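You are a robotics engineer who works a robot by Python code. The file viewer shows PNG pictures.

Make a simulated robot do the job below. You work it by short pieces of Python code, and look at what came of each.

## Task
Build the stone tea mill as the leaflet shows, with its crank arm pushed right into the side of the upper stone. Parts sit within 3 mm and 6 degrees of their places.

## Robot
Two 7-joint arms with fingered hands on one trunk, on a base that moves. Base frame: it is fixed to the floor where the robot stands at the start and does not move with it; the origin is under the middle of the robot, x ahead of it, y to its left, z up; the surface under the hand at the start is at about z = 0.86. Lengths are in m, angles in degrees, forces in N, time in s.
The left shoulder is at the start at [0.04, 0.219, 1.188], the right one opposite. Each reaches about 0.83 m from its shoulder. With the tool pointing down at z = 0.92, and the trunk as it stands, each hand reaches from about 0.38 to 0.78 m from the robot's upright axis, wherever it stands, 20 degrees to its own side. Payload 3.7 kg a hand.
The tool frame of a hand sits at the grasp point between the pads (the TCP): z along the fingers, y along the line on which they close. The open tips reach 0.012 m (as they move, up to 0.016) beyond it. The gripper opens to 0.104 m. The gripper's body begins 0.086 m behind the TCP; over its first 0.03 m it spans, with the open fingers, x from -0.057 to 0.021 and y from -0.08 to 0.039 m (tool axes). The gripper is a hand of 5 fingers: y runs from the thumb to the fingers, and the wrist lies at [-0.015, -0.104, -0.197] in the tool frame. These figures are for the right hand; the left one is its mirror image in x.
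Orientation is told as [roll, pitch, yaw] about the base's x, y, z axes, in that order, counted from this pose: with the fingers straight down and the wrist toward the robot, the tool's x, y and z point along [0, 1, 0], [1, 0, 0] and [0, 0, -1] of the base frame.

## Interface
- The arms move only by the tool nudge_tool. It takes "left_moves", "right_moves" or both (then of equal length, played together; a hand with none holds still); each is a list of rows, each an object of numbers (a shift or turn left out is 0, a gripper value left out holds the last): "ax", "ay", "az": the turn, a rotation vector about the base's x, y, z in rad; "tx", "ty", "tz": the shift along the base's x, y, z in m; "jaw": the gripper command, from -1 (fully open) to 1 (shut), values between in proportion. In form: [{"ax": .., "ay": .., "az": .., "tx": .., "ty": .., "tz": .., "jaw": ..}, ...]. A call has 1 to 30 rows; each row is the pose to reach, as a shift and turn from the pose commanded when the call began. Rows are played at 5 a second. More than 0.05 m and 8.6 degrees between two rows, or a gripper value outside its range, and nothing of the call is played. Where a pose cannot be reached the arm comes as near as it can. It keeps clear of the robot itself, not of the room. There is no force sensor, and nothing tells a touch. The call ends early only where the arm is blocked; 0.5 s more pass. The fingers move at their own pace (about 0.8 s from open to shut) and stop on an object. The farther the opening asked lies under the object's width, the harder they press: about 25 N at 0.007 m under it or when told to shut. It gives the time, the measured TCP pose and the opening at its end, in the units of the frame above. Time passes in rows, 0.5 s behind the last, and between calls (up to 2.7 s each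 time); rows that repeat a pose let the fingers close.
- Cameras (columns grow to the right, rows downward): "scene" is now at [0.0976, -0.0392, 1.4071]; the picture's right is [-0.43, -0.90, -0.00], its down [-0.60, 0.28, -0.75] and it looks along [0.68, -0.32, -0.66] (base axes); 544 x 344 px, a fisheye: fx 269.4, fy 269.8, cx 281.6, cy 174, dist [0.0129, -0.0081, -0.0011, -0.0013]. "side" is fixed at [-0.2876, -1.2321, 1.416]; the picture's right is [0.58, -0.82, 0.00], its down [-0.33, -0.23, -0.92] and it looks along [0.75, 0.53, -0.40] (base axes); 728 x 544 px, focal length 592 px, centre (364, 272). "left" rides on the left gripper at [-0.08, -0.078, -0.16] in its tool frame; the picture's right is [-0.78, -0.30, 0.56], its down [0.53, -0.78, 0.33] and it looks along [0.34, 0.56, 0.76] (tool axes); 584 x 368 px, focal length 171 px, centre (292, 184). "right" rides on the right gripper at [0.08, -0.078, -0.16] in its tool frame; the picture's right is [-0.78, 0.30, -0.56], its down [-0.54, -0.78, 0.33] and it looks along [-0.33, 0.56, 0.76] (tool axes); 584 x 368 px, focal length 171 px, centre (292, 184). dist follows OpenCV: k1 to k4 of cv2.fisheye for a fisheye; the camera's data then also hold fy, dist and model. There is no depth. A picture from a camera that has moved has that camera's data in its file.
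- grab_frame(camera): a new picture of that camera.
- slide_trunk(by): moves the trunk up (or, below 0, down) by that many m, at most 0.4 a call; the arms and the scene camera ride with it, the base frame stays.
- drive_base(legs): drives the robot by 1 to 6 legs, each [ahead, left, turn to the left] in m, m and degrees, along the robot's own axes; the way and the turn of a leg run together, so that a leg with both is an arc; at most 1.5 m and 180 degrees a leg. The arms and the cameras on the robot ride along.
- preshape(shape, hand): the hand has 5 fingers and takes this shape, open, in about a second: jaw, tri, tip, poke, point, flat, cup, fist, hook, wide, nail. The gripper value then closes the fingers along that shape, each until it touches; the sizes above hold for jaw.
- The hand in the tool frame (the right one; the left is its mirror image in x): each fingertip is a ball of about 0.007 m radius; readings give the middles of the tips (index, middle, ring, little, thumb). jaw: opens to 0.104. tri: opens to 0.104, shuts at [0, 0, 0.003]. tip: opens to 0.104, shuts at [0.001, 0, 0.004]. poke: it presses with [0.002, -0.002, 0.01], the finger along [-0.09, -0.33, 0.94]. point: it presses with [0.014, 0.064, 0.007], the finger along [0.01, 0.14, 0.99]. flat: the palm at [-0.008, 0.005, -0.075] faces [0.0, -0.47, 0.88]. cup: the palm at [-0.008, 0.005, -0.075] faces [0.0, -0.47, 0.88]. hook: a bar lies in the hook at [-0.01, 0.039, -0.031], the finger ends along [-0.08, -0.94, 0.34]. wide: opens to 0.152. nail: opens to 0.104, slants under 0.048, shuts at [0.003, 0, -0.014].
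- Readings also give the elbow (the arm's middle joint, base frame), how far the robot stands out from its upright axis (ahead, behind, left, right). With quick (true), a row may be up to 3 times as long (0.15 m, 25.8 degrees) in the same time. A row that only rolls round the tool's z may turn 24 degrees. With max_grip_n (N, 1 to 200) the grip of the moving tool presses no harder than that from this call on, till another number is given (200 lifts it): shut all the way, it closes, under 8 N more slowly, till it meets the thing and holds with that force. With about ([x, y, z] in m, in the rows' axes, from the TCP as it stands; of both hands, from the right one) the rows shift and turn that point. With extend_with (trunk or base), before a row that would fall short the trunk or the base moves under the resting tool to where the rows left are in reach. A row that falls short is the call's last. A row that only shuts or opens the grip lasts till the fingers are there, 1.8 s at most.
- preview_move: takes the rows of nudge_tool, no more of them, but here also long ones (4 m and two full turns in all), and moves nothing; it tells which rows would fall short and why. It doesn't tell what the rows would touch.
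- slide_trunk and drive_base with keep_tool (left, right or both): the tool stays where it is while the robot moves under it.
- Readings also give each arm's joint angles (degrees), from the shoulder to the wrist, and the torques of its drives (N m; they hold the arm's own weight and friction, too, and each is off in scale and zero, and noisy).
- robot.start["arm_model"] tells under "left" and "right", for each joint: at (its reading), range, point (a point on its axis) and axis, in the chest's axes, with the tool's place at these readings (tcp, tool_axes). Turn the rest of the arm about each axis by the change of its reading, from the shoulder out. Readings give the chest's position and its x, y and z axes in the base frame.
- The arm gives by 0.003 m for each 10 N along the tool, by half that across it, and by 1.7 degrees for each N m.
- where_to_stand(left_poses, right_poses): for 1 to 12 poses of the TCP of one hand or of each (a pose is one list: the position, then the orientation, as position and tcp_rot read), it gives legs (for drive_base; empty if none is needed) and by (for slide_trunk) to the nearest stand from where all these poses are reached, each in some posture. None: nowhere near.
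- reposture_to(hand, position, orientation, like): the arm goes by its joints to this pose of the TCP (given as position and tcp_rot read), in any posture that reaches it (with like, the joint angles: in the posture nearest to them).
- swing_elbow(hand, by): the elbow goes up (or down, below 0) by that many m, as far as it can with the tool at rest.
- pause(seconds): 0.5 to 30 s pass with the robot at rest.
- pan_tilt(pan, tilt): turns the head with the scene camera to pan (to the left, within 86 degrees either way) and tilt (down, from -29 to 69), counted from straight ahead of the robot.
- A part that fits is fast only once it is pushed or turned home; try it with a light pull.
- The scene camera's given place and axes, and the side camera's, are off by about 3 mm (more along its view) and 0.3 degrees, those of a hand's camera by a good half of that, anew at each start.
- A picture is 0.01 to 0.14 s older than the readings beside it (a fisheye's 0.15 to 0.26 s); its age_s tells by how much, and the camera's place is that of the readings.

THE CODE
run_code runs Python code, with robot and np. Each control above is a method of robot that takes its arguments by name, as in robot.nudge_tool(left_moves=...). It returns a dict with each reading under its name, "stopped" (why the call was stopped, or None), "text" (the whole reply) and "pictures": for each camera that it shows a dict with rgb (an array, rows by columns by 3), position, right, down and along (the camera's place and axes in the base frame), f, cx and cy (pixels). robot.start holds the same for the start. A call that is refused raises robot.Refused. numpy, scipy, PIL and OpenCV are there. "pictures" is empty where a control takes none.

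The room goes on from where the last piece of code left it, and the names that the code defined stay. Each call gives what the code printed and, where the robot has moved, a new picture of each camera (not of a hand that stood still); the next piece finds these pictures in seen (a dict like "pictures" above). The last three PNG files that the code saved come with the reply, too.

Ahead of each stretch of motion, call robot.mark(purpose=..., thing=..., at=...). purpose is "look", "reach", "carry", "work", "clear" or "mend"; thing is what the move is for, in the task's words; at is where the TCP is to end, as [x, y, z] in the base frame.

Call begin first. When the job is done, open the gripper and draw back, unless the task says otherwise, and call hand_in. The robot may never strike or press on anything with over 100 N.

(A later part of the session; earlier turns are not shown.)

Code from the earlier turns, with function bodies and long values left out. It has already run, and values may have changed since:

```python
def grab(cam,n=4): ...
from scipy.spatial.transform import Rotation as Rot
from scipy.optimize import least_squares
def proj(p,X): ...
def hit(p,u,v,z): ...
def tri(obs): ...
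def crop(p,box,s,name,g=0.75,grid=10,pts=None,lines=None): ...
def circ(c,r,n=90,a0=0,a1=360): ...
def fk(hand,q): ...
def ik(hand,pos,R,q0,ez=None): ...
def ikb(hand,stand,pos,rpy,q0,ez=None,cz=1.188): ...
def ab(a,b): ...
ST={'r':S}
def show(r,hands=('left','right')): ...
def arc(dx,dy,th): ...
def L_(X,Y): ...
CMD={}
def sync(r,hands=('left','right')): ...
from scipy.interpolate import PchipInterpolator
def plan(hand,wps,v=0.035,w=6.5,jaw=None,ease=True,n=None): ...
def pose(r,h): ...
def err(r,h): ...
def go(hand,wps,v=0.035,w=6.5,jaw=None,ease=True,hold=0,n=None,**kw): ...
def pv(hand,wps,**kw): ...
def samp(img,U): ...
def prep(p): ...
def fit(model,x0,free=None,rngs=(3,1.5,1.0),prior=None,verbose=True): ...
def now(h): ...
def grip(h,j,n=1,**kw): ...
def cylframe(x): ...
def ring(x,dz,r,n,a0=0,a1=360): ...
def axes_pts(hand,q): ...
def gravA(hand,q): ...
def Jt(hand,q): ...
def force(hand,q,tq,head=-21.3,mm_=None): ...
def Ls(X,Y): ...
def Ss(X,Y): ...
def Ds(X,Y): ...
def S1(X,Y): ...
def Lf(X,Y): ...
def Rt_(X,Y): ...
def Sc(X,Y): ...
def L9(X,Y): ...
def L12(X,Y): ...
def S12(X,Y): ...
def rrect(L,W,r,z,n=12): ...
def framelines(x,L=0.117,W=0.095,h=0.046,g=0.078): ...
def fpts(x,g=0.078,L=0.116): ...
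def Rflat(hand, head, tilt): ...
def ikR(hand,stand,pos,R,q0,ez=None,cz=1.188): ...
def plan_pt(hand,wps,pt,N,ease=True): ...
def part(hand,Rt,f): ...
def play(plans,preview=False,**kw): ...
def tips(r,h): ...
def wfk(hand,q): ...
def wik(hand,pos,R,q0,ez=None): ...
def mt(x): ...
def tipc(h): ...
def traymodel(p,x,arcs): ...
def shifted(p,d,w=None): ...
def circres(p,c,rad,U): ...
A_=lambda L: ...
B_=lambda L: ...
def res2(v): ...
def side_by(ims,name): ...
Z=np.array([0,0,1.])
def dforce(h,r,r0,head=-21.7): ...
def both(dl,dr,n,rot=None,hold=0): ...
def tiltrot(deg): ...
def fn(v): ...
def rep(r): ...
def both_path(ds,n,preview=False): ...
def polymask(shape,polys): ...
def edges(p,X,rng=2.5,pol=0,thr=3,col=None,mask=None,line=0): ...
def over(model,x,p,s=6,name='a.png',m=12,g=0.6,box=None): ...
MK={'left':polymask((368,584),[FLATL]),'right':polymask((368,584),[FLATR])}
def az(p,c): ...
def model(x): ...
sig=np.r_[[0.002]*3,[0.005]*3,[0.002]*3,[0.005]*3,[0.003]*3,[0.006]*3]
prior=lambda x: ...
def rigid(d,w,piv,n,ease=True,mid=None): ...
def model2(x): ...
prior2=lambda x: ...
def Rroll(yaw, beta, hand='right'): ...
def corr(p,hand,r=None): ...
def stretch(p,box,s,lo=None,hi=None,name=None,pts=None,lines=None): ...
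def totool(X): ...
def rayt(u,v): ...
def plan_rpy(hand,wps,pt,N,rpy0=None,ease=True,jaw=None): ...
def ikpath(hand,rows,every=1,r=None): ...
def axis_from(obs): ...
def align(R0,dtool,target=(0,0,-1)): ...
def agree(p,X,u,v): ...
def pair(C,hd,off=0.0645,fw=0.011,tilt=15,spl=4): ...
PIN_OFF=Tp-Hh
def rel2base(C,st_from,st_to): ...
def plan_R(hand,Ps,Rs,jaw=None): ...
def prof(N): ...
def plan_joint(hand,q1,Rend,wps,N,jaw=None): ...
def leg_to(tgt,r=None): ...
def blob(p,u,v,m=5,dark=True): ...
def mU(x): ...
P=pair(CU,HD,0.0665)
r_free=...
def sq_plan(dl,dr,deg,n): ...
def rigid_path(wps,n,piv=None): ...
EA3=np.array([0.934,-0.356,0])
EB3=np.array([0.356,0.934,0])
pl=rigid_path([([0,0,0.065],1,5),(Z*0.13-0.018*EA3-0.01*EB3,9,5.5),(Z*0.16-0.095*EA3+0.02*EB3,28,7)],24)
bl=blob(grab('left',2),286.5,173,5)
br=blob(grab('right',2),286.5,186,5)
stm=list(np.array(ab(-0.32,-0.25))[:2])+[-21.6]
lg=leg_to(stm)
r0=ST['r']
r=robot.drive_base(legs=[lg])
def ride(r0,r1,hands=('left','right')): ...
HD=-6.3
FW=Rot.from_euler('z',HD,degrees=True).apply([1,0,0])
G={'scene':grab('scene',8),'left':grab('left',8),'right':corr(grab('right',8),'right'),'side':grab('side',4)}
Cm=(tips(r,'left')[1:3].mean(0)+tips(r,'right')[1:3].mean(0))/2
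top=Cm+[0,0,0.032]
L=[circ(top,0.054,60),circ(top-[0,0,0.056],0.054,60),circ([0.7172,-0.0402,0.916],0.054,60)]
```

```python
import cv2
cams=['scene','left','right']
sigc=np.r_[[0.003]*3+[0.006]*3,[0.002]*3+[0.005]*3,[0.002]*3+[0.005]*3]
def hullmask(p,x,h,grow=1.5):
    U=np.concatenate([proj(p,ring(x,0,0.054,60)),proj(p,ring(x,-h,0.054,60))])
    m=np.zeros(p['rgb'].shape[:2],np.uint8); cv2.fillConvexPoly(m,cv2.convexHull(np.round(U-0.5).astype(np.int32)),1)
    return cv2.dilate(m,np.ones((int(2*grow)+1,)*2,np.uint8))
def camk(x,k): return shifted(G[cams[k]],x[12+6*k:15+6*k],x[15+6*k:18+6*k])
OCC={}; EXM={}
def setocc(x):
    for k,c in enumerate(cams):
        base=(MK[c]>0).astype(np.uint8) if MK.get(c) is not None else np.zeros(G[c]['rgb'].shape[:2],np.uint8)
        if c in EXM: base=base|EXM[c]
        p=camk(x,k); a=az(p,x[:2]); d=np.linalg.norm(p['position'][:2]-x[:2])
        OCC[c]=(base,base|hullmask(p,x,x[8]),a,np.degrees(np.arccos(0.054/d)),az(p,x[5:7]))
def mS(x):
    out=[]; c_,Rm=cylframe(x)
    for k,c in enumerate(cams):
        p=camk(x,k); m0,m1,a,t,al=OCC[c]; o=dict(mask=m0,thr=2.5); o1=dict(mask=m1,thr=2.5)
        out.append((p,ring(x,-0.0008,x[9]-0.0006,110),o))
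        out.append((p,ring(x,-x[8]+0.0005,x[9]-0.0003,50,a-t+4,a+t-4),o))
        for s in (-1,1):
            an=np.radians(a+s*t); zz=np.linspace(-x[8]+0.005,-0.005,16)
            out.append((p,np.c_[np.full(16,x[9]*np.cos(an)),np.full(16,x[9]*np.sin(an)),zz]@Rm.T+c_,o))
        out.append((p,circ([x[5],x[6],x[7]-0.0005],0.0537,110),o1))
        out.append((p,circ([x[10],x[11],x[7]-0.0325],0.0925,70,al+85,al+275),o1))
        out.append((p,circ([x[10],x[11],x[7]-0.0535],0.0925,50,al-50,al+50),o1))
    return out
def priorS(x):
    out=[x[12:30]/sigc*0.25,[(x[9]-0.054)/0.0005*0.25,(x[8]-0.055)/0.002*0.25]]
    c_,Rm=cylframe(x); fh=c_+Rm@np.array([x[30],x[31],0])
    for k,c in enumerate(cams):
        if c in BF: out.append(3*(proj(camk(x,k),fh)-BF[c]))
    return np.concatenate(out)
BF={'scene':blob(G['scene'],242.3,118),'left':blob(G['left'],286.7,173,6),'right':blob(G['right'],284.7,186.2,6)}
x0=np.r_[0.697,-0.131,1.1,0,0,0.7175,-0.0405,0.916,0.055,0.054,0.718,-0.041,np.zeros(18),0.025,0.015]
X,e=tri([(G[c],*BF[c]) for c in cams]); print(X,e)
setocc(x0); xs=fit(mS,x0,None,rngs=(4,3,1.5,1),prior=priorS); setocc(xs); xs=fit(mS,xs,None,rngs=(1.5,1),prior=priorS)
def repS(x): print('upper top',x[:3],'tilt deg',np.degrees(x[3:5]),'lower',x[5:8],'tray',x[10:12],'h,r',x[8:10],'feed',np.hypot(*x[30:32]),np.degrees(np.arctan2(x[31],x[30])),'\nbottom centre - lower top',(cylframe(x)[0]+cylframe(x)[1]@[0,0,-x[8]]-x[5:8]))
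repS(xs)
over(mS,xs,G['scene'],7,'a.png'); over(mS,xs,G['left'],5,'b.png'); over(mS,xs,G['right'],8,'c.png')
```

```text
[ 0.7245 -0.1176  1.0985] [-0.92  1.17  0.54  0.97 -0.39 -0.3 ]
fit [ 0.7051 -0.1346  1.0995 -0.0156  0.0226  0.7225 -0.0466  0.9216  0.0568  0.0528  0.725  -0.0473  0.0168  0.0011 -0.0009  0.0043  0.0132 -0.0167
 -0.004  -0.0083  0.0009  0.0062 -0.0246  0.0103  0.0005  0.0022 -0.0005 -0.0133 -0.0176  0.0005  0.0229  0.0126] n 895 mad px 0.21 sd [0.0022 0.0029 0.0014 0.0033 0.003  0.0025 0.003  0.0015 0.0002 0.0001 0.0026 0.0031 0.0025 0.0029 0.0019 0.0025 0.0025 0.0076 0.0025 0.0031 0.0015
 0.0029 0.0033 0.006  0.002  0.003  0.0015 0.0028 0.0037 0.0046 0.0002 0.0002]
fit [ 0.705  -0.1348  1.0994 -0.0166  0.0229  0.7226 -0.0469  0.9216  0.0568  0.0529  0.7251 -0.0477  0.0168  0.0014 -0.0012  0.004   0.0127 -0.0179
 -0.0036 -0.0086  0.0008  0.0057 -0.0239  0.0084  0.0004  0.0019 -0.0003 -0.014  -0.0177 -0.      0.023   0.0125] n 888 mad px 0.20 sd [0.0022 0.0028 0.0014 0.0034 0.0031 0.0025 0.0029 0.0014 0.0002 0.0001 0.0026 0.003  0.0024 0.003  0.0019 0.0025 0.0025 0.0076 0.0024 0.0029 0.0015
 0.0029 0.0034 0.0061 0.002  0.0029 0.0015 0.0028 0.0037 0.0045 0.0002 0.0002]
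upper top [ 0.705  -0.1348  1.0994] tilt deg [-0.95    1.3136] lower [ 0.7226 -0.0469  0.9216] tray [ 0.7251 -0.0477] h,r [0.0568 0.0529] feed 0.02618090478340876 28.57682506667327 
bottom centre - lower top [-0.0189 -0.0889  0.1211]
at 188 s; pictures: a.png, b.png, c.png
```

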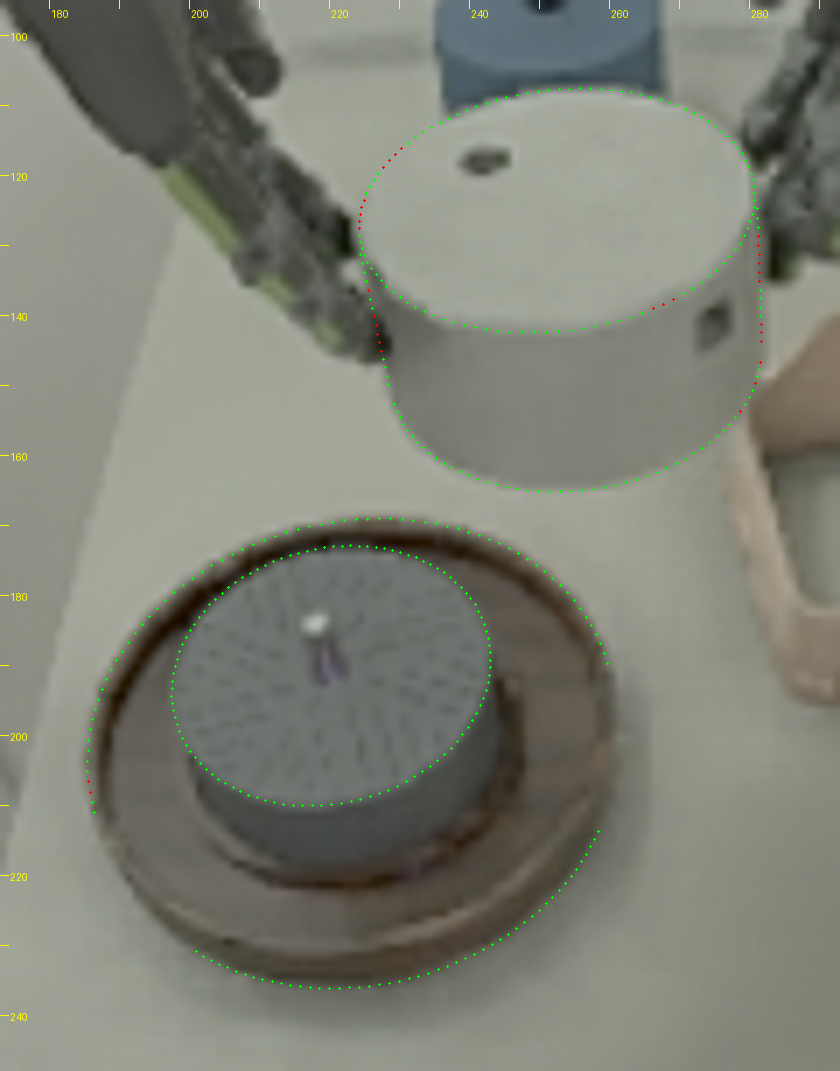

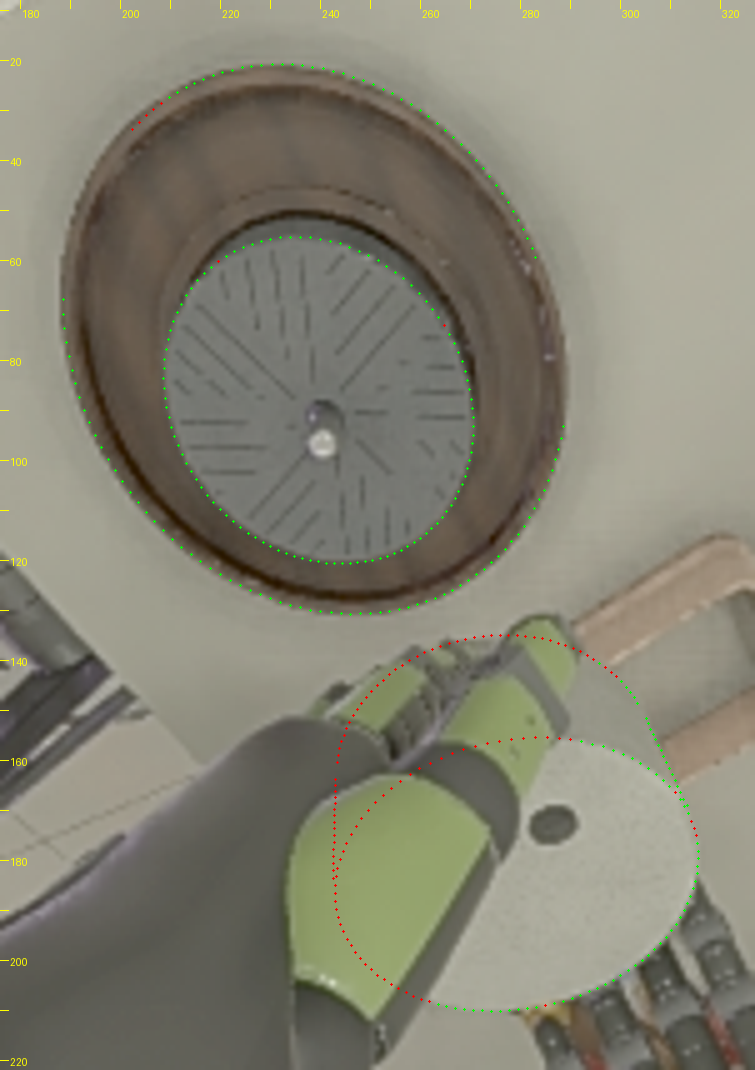

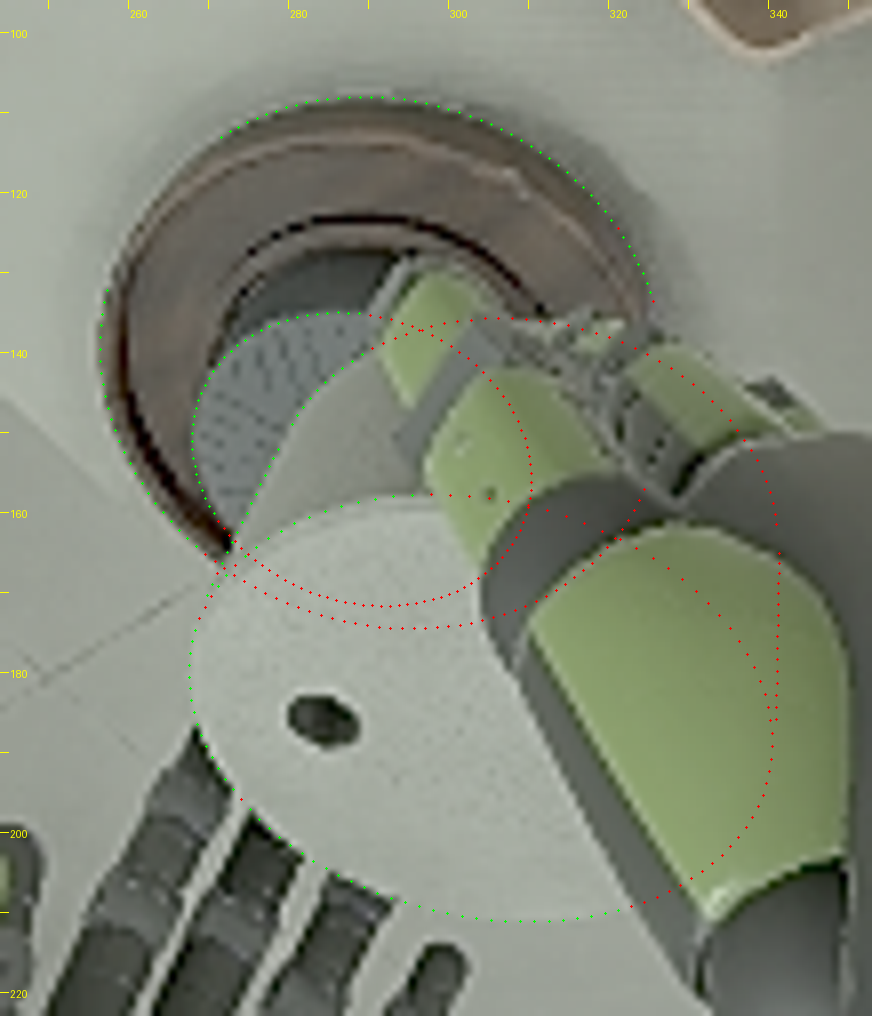

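```python
def mS(x):
    out=[]; c_,Rm=cylframe(x)
    for k,c in enumerate(cams):
        p=camk(x,k); m0,m1,a,t,al=OCC[c]; o=dict(mask=m0,thr=2.5); o1=dict(mask=m1,thr=2.5)
        out.append((p,ring(x,-0.0008,x[9]-0.0006,110),o))
        out.append((p,ring(x,-x[8]+0.0005,x[9]-0.0003,50,a-t+4,a+t-4),o))
        for s in (-1,1):
            an=np.radians(a+s*t); zz=np.linspace(-x[8]+0.005,-0.005,16)
            out.append((p,np.c_[np.full(16,x[9]*np.cos(an)),np.full(16,x[9]*np.sin(an)),zz]@Rm.T+c_,o))
        out.append((p,circ([x[5],x[6],x[7]-0.0005],x[32],110),o1))
        out.append((p,circ([x[10],x[11],x[7]-x[34]],x[33],70,al+85,al+275),o1))
    return out
def priorS(x):
    out=[x[12:30]/sigc*1.0,[(x[9]-x[32]-0.0003)/0.0005*1.0,(x[8]-0.055)/0.003,(x[34]-0.03)/0.004]]
    c_,Rm=cylframe(x); fh=c_+Rm@np.array([x[30],x[31],0])
    for k,c in enumerate(cams):
        if c in BF: out.append(3*(proj(camk(x,k),fh)-BF[c]))
        if c in BP: out.append(3*(proj(camk(x,k),x[5:8]+PIN_OFF)-BP[c]))
    return np.concatenate(out)
BP={'scene':blob(G['scene'],218,184,3,False),'left':blob(G['left'],240.5,96.7,4,False)}; print(BP)
x0=np.r_[0.699,-0.131,1.1,0,0,0.7175,-0.0405,0.916,0.055,0.053,0.718,-0.041,np.zeros(18),0.023,0.0125,0.053,0.0915,0.03]
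setocc(x0); xs=fit(mS,x0,None,rngs=(3,2,1.5,1),prior=priorS,verbose=False); setocc(xs); xs=fit(mS,xs,None,rngs=(1.5,1),prior=priorS)
repS(xs)
```

```text
{'scene': (np.float64(217.9818532818533), np.float64(183.880694980695)), 'left': (np.float64(240.57601115760113), np.float64(96.79962807996282))}
fit [ 0.6996 -0.1307  1.0981 -0.0209  0.0378  0.7158 -0.0407  0.9178  0.0566  0.0547  0.7169 -0.0417  0.0001  0.0007 -0.0001  0.0027  0.0052  0.0009
 -0.0001 -0.0002  0.0014 -0.0002 -0.0002 -0.0001  0.0001 -0.     -0.001  -0.001  -0.0006  0.0001  0.0244  0.0128  0.0544  0.0944  0.03  ] n 742 mad px 0.12 sd [0.0004 0.0005 0.001  0.0026 0.0018 0.0005 0.0006 0.0014 0.0002 0.0001 0.0005 0.0006 0.0007 0.0008 0.0007 0.0013 0.0015 0.0015 0.0004 0.0005 0.0009
 0.0011 0.001  0.0011 0.0004 0.0005 0.0009 0.0014 0.0011 0.0012 0.0002 0.0002 0.0001 0.0003 0.0004]
upper top [ 0.6996 -0.1307  1.0981] tilt deg [-1.1977  2.168 ] lower [ 0.7158 -0.0407  0.9178] tray [ 0.7169 -0.0417] h,r [0.0566 0.0547] feed 0.027531840589825565 27.70548457423598 
bottom centre - lower top [-0.0183 -0.0911  0.1238]
at 188 s; pictures: none, as the robot has not moved
```

```python
def rigid_w(wps,w,n,piv):
    """wps: (shift, share of the turn w, weight)"""
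    s=np.r_[0,np.cumsum([k for d,a,k in wps])]; f=PchipInterpolator(s/s[-1],np.array([[0,0,0,0]]+[list(d)+[a] for d,a,k in wps],float))
    X=f(np.clip(prof(n),0,1)); out={}
    for h in ('left','right'):
        p0,Rc=CMD[h]; Ps=[];Rs=[]
        for x in X:
            Rw=Rot.from_rotvec(np.array(w)*x[3]).as_matrix(); Ps.append(piv+Rw@(p0-piv)+x[:3]); Rs.append(Rw@Rc)
        out[h]=plan_R(h,Ps,Rs)
    return out
def botc(x): return cylframe(x)[0]+cylframe(x)[1]@[0,0,-x[8]]
D=xs[5:8]+[0,-0.0008,0.036]-botc(xs); print(D)
pl=rigid_w([(D*[0.7,0.7,0.4],0.7,1.3),(D,1,1)],[-xs[3],-xs[4],0],13,botc(xs))
xs_prev=xs.copy()
if play(pl,preview=True):
    r=play(pl); rep(r)
    G={'scene':grab('scene',8),'left':grab('left',8),'right':corr(grab('right',8),'right')}
    x0=xs.copy(); x0[:3]=botc(xs)+D+[0,0,xs[8]]; x0[3:5]=0
    BF={c:blob(G[c],*proj(G[c],x0[:3]+[x0[30],x0[31],0]),6) for c in cams}; BP={}
    X,e=tri([(G[c],*BF[c]) for c in cams]); print(X,e); x0[:3]=X-[x0[30],x0[31],0]
    FREE=[i for i in range(35) if i not in (8,9,32,33,34)]
    setocc(x0); xs=fit(mS,x0,FREE,rngs=(3,2,1.5,1),prior=priorS,verbose=False); setocc(xs); xs=fit(mS,xs,FREE,rngs=(1.5,1),prior=priorS)
    repS(xs)
    over(mS,xs,G['scene'],9,'a.png'); over(mS,xs,G['left'],7,'b.png'); over(mS,xs,G['right'],7,'c.png')
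```

```text
[ 0.0183  0.0903 -0.0878]
left N 13 max step 0.013 0.3
right N 13 max step 0.013 0.3
every row is in reach
left fingertips at the last pose, as now bent (base frame): [[0.751, 0.012, 0.991], [0.729, 0.014, 0.977], [0.706, 0.014, 0.987], [0.684, 0.022, 1.01], [0.779, 0.023, 1.034]]
right fingertips at the last pose, as now bent (base frame): [[0.739, -0.105, 0.987], [0.717, -0.101, 0.975], [0.695, -0.097, 0.984], [0.671, -0.101, 1.007], [0.764, -0.125, 1.031]]
left err [-1.6 16.  -7.4] [ 6.72 -0.15 -0.83]
right err [ -5.4 -19.2  -6.4] [-6.65  0.88 -0.16]
t 191.3 stopped None base [0.2178, 0.0093, -22.7] chest [0.2174, 0.0108, 1.1971]
left [0.734, -0.0324, 1.0782] [-6.1, 77.1, 80.7] gap 0.0003 q [60.3, 57.8, -45.4, 107.8, -82.2, 75.8, -28.0] el [0.5856, 0.3749, 1.1179] tq [8.38, 5.82, 4.06, 0.43, 0.29, -0.41, -0.15]
right [0.7309, -0.0612, 1.0793] [9.5, 79.9, -90.9] gap 0.0961 q [71.7, 8.7, -54.5, 73.6, 91.5, -82.8, 134.5] el [0.4357, -0.3538, 1.1057] tq [16.55, 1.32, 5.57, 3.21, 0.53, 0.53, 0.06]
left (array([-0.1, -1.3,  0.3]), array([ 0.11,  1.58, -0.43,  0.01,  0.12, -0.09, -0.03])) n defl [-0.0016  0.0007  0.0006] tips [0.7282 0.0097 0.9786] [0.7057 0.0136 0.9878]
right (array([ 0.1,  0.4, -0.9]), array([ 0.18, -0.63,  0.1 , -0.27, -0.02, -0.04, -0.05])) n defl [ 0.      0.0001 -0.0006] tips [ 0.7161 -0.0971  0.9785] [ 0.6938 -0.0954  0.9866]
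[ 0.7392 -0.0286  1.0141] [ 0.1  -0.03 -1.95  1.92 -2.07 -2.14]
fit [ 0.7167 -0.0415  1.0103  0.0953 -0.0607  0.7192 -0.0408  0.9144  0.0566  0.0547  0.7209 -0.0418 -0.0001  0.0001 -0.0014  0.0038  0.0024  0.
 -0.0011  0.0008  0.0004 -0.0003 -0.0177 -0.0004  0.0094 -0.0013 -0.     -0.0039  0.0163 -0.0006  0.0247  0.0139  0.0544  0.0944  0.03  ] n 355 mad px 0.20 sd [0.0013 0.0009 0.0007 0.0045 0.0042 0.0015 0.001  0.0008 0.0017 0.0011 0.0007 0.0007 0.0015 0.0021 0.0028 0.0014 0.0012 0.0009 0.0006 0.0012 0.0042
 0.0013 0.0012 0.0011 0.0005 0.0034 0.0039 0.0014 0.0003 0.0002]
upper top [ 0.7167 -0.0415  1.0103] tilt deg [ 5.4584 -3.4772] lower [ 0.7192 -0.0408  0.9144] tray [ 0.7209 -0.0418] h,r [0.0566 0.0547] feed 0.028338789362197966 29.406003494934268 
bottom centre - lower top [0.0009 0.0047 0.0397]
at 191 s; pictures: scene, right, left, side, a.png, b.png, c.png
```

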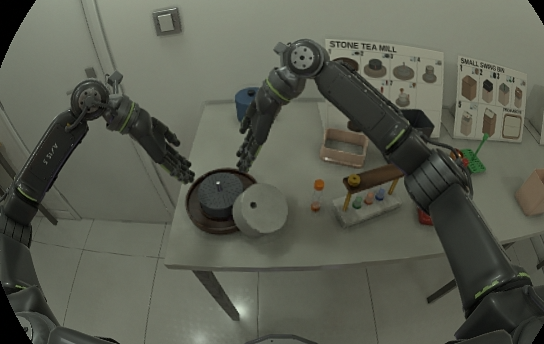

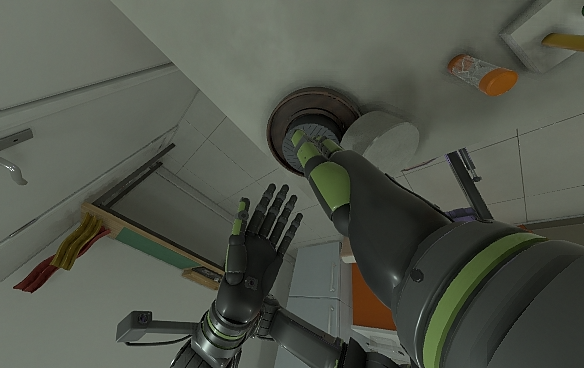

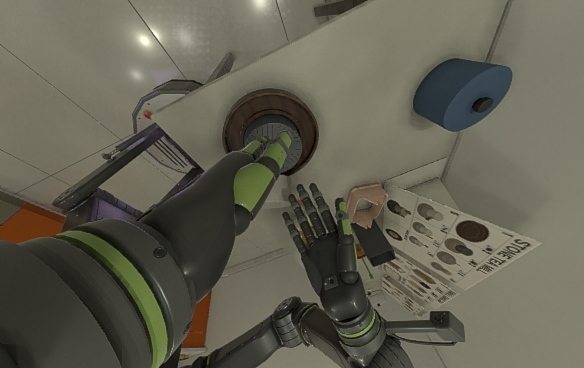

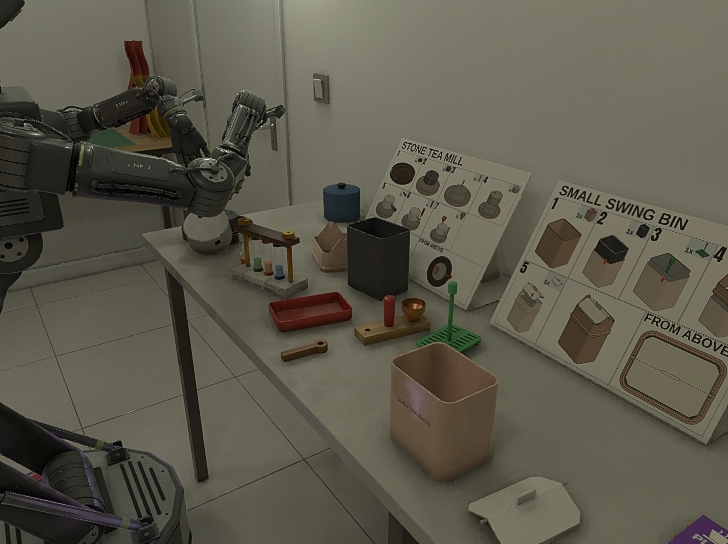

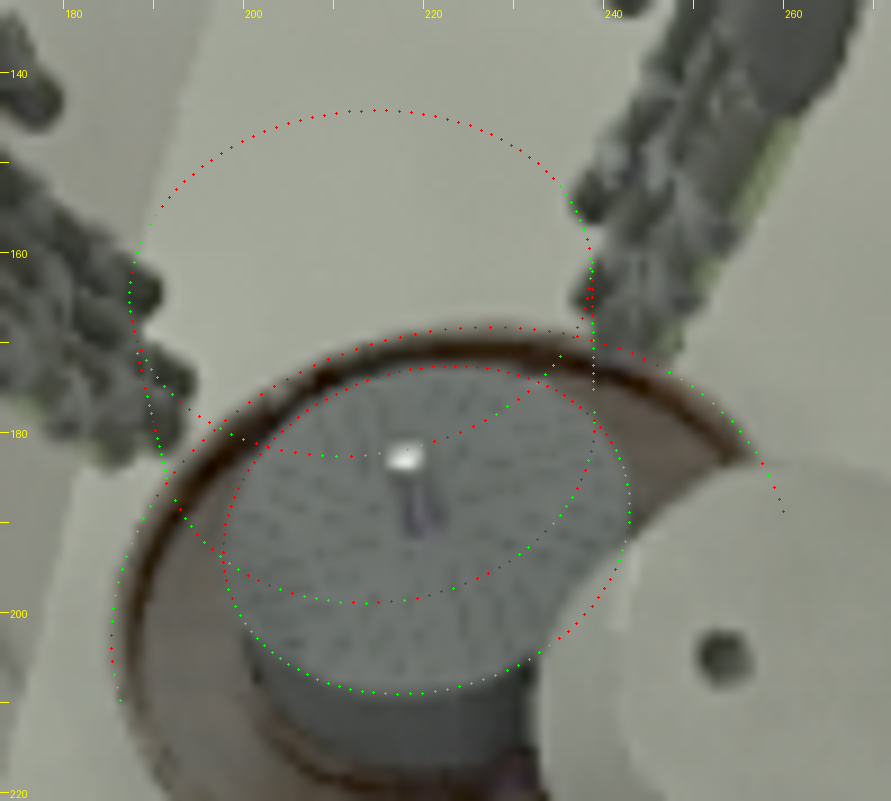

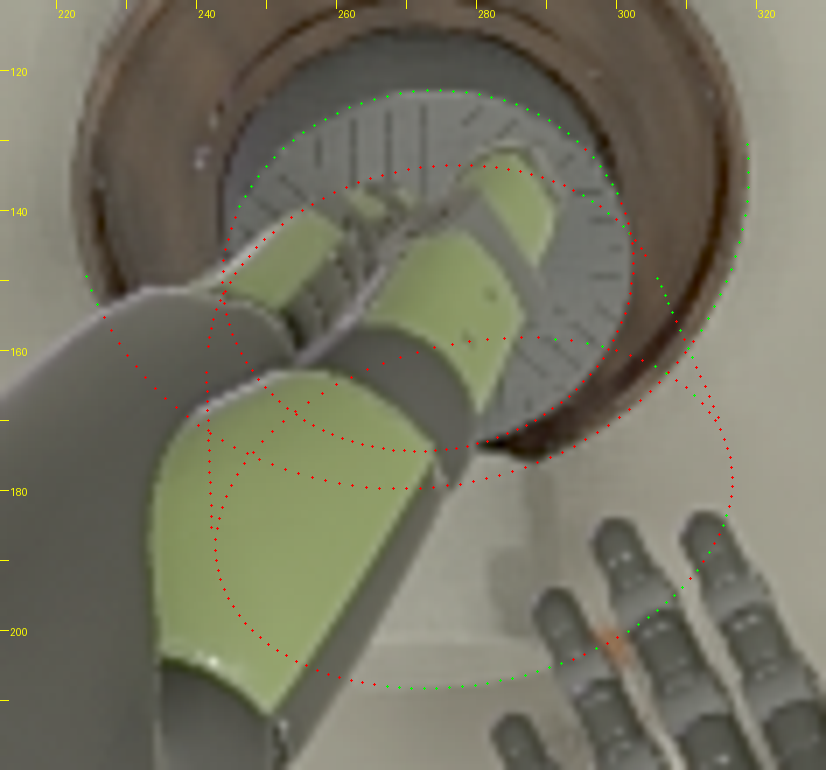

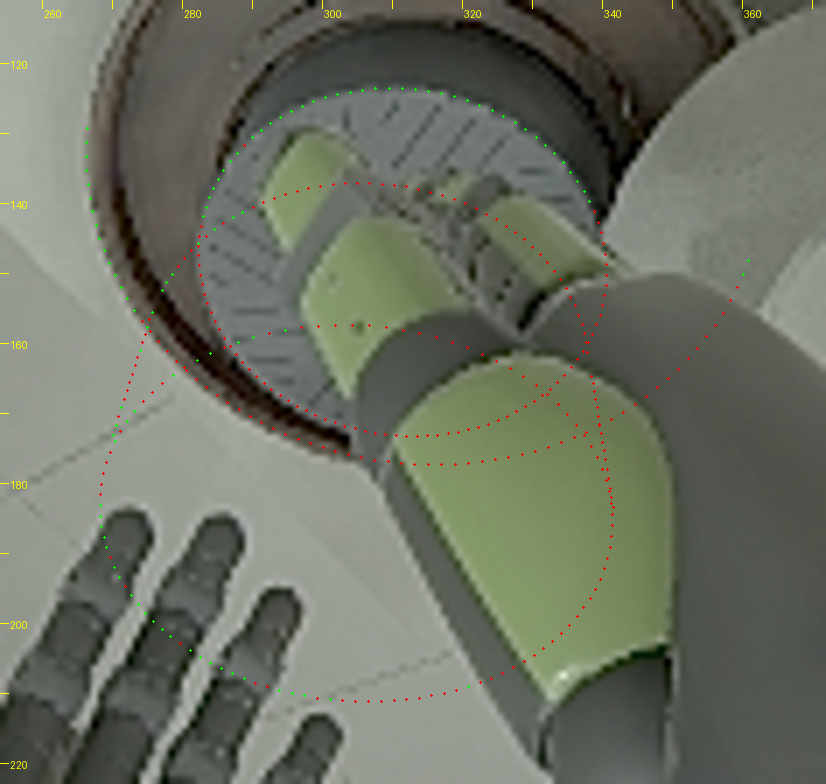

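```python
sync(r)
G={'scene':grab('scene',8),'left':grab('left',8),'right':corr(grab('right',8),'right'),'side':grab('side',8)}
crop(G['scene'],(170,100,470,260),4,'a.png',g=0.7)
crop(G['side'],(150,170,430,310),4.5,'b.png',g=0.6)
crop(G['right'],(250,0,584,220),3.5,'c.png',g=0.6)
```

```text
at 191 s; pictures: a.png, b.png, c.png
```

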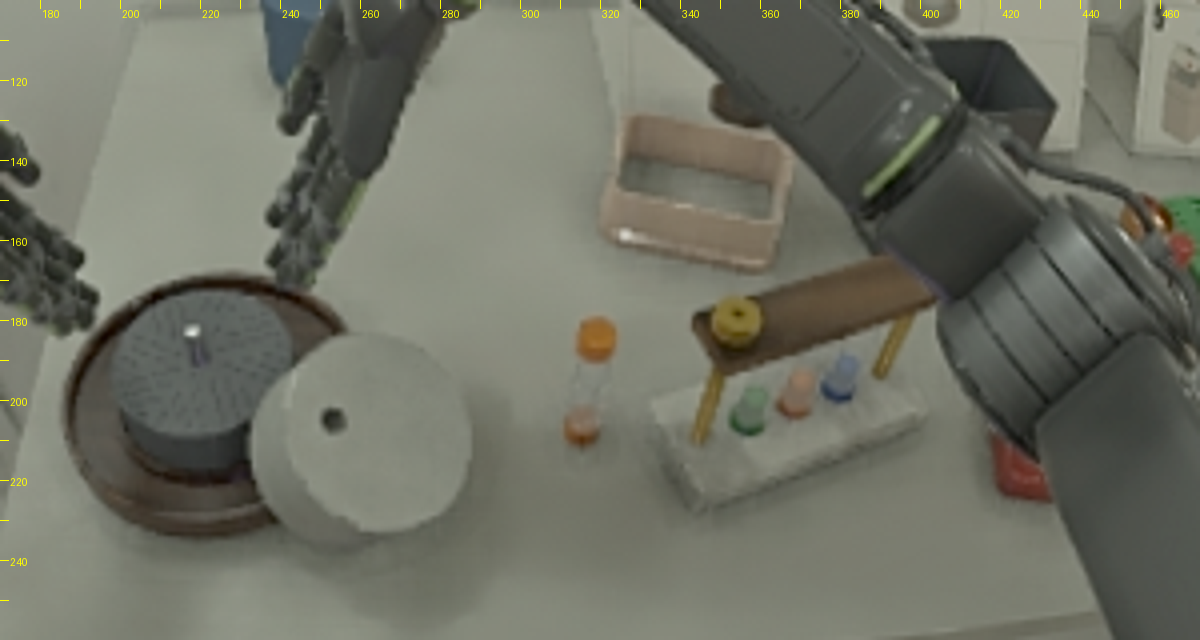

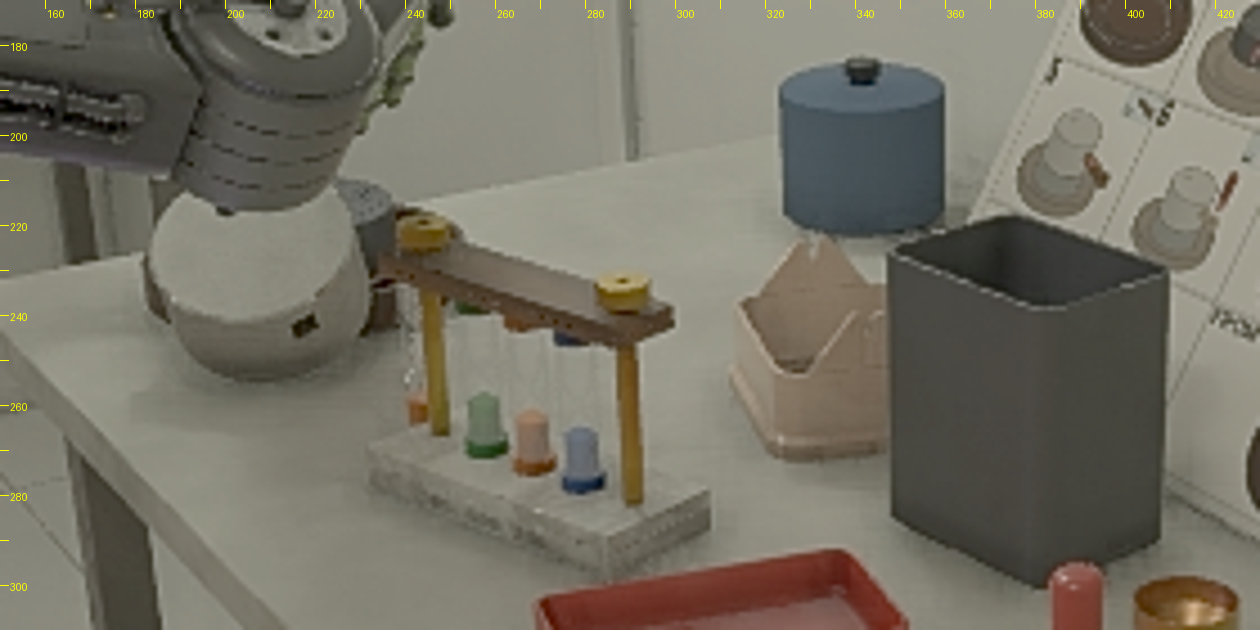

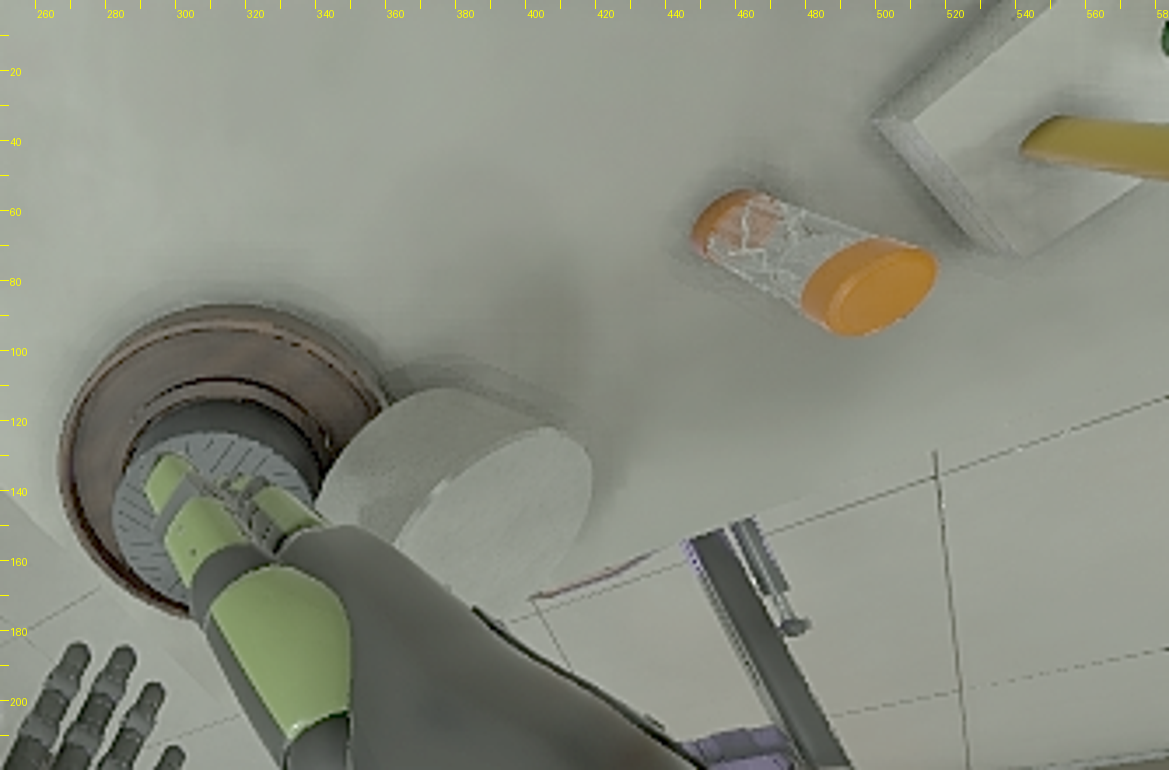

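```python
cams=['scene','left','right','side']
sigc=np.r_[[0.003]*3+[0.006]*3,[0.002]*3+[0.005]*3,[0.002]*3+[0.005]*3]
fh=blob(G['scene'],253.3,204.8,6); X,e=tri([(G['scene'],*fh),(G['side'],200,216.5)]); print('feed',X,e)
for z in (0.94,0.95): print(hit(G['scene'],264.5,208,z),hit(G['side'],205,226,z))
Tc,e=tri([(G['scene'],264.5,208),(G['side'],204,226)]); print(Tc,e)
def stone_curves(p,x,h=0.0566,r_=0.0547,o=None,n=90):
    c_,Rm=cylframe(x); v=(p['position']-c_)@Rm; a=np.degrees(np.arctan2(v[1],v[0])); t=np.degrees(np.arccos(min(0.99,r_/np.hypot(v[0],v[1]))))
    out=[(p,ring(x,-0.0008,r_-0.0006,n),o),(p,ring(x,-h+0.0005,r_-0.0003,40,a-t+4,a+t-4),o)]
    for s in (-1,1):
        an=np.radians(a+s*t); zz=np.linspace(-h+0.005,-0.005,12)
        out.append((p,np.c_[np.full(12,r_*np.cos(an)),np.full(12,r_*np.sin(an)),zz]@Rm.T+c_,o))
    return out
# first guess from hand-picked outline points
pts={'scene':[(288,210),(278,189),(262,183),(241.5,212),(250,229),(266,233)],'side':[(183.5,228),(190,238),(205,240.5),(220,235),(228,226)],'right':[(419,135),(412,122),(395,124),(375,137),(364,155),(410,160)]}
ptb={'scene':[(232.5,212),(237,227),(255,237.5)],'side':[(192,250),(207,254.5),(222,251)],'right':[(377,111),(360,117),(345,133)]}
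def res0(x):
    out=[]
    for D_,dz in ((pts,0),(ptb,-0.0566)):
        for c,L in D_.items():
            U=proj(G[c],ring(x,dz,0.0545,720))
            out+=[np.linalg.norm(U-u,axis=1).min() for u in L]
    return np.array(out)
s_=least_squares(res0,[*Tc,0.3,-0.3],diff_step=1e-3,x_scale=[0.01,0.01,0.01,0.2,0.2]); xt=s_.x; print(xt,s_.fun.round(1))
def mT(x): return sum([stone_curves(G[c],x,o=dict(mask=MK.get(c),thr=2.5)) for c in ('scene','right','side')],[])
xt=fit(mT,xt,None,rngs=(2.5,1.5,1))
c_,Rm=cylframe(xt); ax=Rm[:,2]; print('axis',ax,'tilt',np.degrees(np.arccos(ax[2])),'toward',np.degrees(np.arctan2(ax[1],ax[0])),'mid',c_-0.028*ax,'lowest',ring(xt,-0.0566,0.0547,200)[:,2].min())
side_by([over(mT,xt,G['scene'],8,None),over(mT,xt,G['right'],6,None)],'a.png'); over(mT,xt,G['side'],10,'b.png')
```

```text
feed [ 0.6192 -0.0946  0.9565] [-0.08  1.36  1.2  -1.12]
[ 0.6179 -0.1178  0.94  ] [ 0.6019 -0.126   0.94  ]
[ 0.6112 -0.1159  0.95  ] [ 0.5832 -0.1492  0.95  ]
[ 0.6133 -0.1158  0.9392] [-0.13  2.19  1.88 -1.73]
[ 0.6159 -0.1185  0.9414  0.3543 -0.444 ] [0.2 1.1 0.7 0.2 1.6 1.  1.4 1.2 0.6 1.5 1.  0.7 1.2 0.9 1.4 0.9 0.5 0.7 0.7 0.9 1.8 0.2 0.5 0.3 0.3 0.5]
fit [ 0.6163 -0.1191  0.9431  0.3623 -0.4358] n 277 mad px 0.31 sd [0.0001 0.0001 0.0001 0.0024 0.0019]
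axis [-0.4129 -0.3432  0.8436] tilt 32.474341942738036 toward -140.26265165237814 mid [ 0.6278 -0.1095  0.9195] lowest 0.8659749354887081
at 191 s; pictures: a.png, b.png
```

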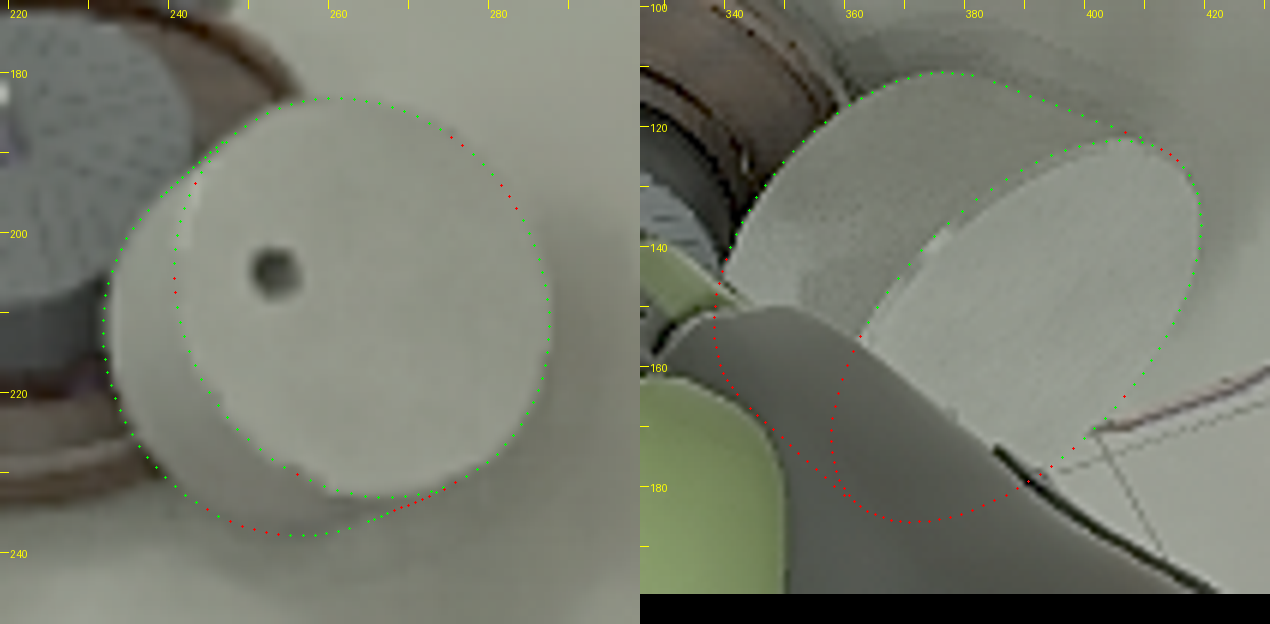

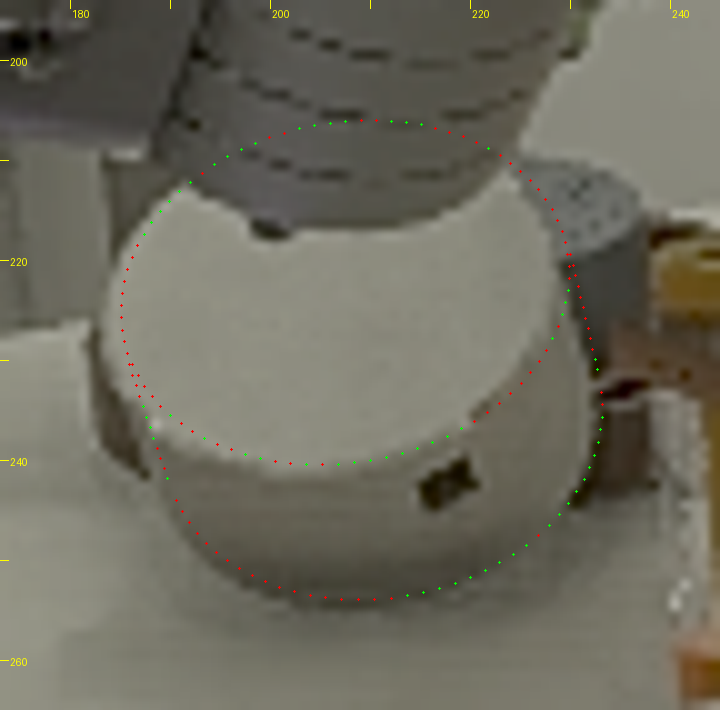

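```python
st_now=r['robot x, y, heading']; cz=r['chest position'][2]
def pairT(x,hd,off,dz=-0.033,tilt=15,Rs=None):
    c_,Rm=cylframe(x); Pp=pair(np.array([0,0,dz]),hd,off,tilt=tilt); out={}
    for h in Pp: out[h]=(c_+Rm@Pp[h][0],Rm@Pp[h][1],c_+Rm@Pp[h][2])
    return out
FT={h:np.array(r_free[h+'_fingertips']) for h in ('left','right')}
qn={h:r[h+'_joint angles'] for h in FT}
for hd in (5,15,25,40):
    Pp=pairT(xt,hd,0.0665)
    for h in Pp:
        o=ikR(h,st_now,Pp[h][0],Pp[h][1],qn[h],None,cz); T=FT[h]@Pp[h][1].T+Pp[h][0]
        wr=Pp[h][0]+Pp[h][1]@np.array([0.015 if h=='left' else -0.015,-0.104,-0.197]); cam=Pp[h][0]+Pp[h][1]@np.array([-0.08 if h=='left' else 0.08,-0.078,-0.16])
        print(hd,h,o[0],o[1],'el',o[2],'wrist',wr.round(3),'cam',cam.round(3),'\n    tips z',T[:,2].round(3),'r tray',np.linalg.norm(T[:,:2]-[0.72,-0.041],axis=1).round(3),'timer',np.linalg.norm(T[:,:2]-[0.615,-0.2445],axis=1).round(3))
fhs=(hit(G['scene'],*fh,0.9565)-c_)@Rm; print(fhs,np.degrees(np.arctan2(fhs[1],fhs[0])))
```

```text
5 left [  62.   29.  -68.  137. -138.  107.   20.] 0.0 el [0.63  0.226 1.071] wrist [ 0.497 -0.012  1.179] cam [ 0.602 -0.022  1.186] 
    tips z [0.96  0.941 0.939 0.951 1.014] r tray [0.077 0.091 0.116 0.146 0.071] timer [0.201 0.2   0.197 0.198 0.202]
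5 right [ 37.  31. -36.  95. 102. -73.  92.] 0.0 el [ 0.277 -0.418  0.988] wrist [ 0.557 -0.372  1.062] cam [ 0.654 -0.337  1.084] 
    tips z [0.917 0.899 0.898 0.906 0.961] r tray [0.147 0.148 0.163 0.192 0.171] timer [0.084 0.081 0.071 0.059 0.072]
15 left [  62.   26.  -73.  139. -148.  112.   31.] 0.0 el [0.627 0.21  1.062] wrist [ 0.468 -0.015  1.164] cam [ 0.572 -0.009  1.177] 
    tips z [0.956 0.936 0.933 0.943 1.009] r tray [0.089 0.101 0.126 0.156 0.086] timer [0.204 0.2   0.195 0.193 0.208]
15 right [ 43.  29. -39.  89. 103. -80.  84.] 0.0 el [ 0.306 -0.415  1.002] wrist [ 0.586 -0.369  1.078] cam [ 0.676 -0.319  1.102] 
    tips z [0.925 0.905 0.903 0.91  0.971] r tray [0.137 0.141 0.158 0.187 0.157] timer [0.095 0.088 0.073 0.052 0.088]
25 left [  75.   23.  -90.  139. -147.  112.   55.] 0.0 el [0.647 0.183 1.118] wrist [ 0.441 -0.024  1.147] cam [ 0.542 -0.001  1.165] 
    tips z [0.95  0.93  0.927 0.936 1.004] r tray [0.101 0.112 0.135 0.165 0.103] timer [0.205 0.199 0.191 0.188 0.214]
25 right [ 49.  25. -42.  84. 103. -86.  77.] 0.0 el [ 0.335 -0.409  1.018] wrist [ 0.614 -0.361  1.094] cam [ 0.694 -0.297  1.119] 
    tips z [0.932 0.911 0.909 0.915 0.98 ] r tray [0.127 0.133 0.152 0.182 0.143] timer [0.107 0.097 0.077 0.05  0.102]
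40 left [  93.    8. -111.  136. -138.  112.   92.] 0.0 el [0.642 0.103 1.207] wrist [ 0.405 -0.046  1.12 ] cam [0.496 0.    1.144] 
    tips z [0.941 0.921 0.917 0.925 0.993] r tray [0.119 0.126 0.148 0.177 0.128] timer [0.205 0.195 0.183 0.176 0.218]
40 right [ 57.  21. -47.  76. 101. -93.  66.] 0.0 el [ 0.373 -0.396  1.045] wrist [ 0.651 -0.34   1.121] cam [ 0.712 -0.257  1.144] 
    tips z [0.942 0.921 0.918 0.925 0.993] r tray [0.11  0.12  0.141 0.172 0.119] timer [0.124 0.111 0.088 0.057 0.123]
[0.0092 0.0259 0.0008] 70.36383898101627
at 191 s; pictures: none, as the robot has not moved
```

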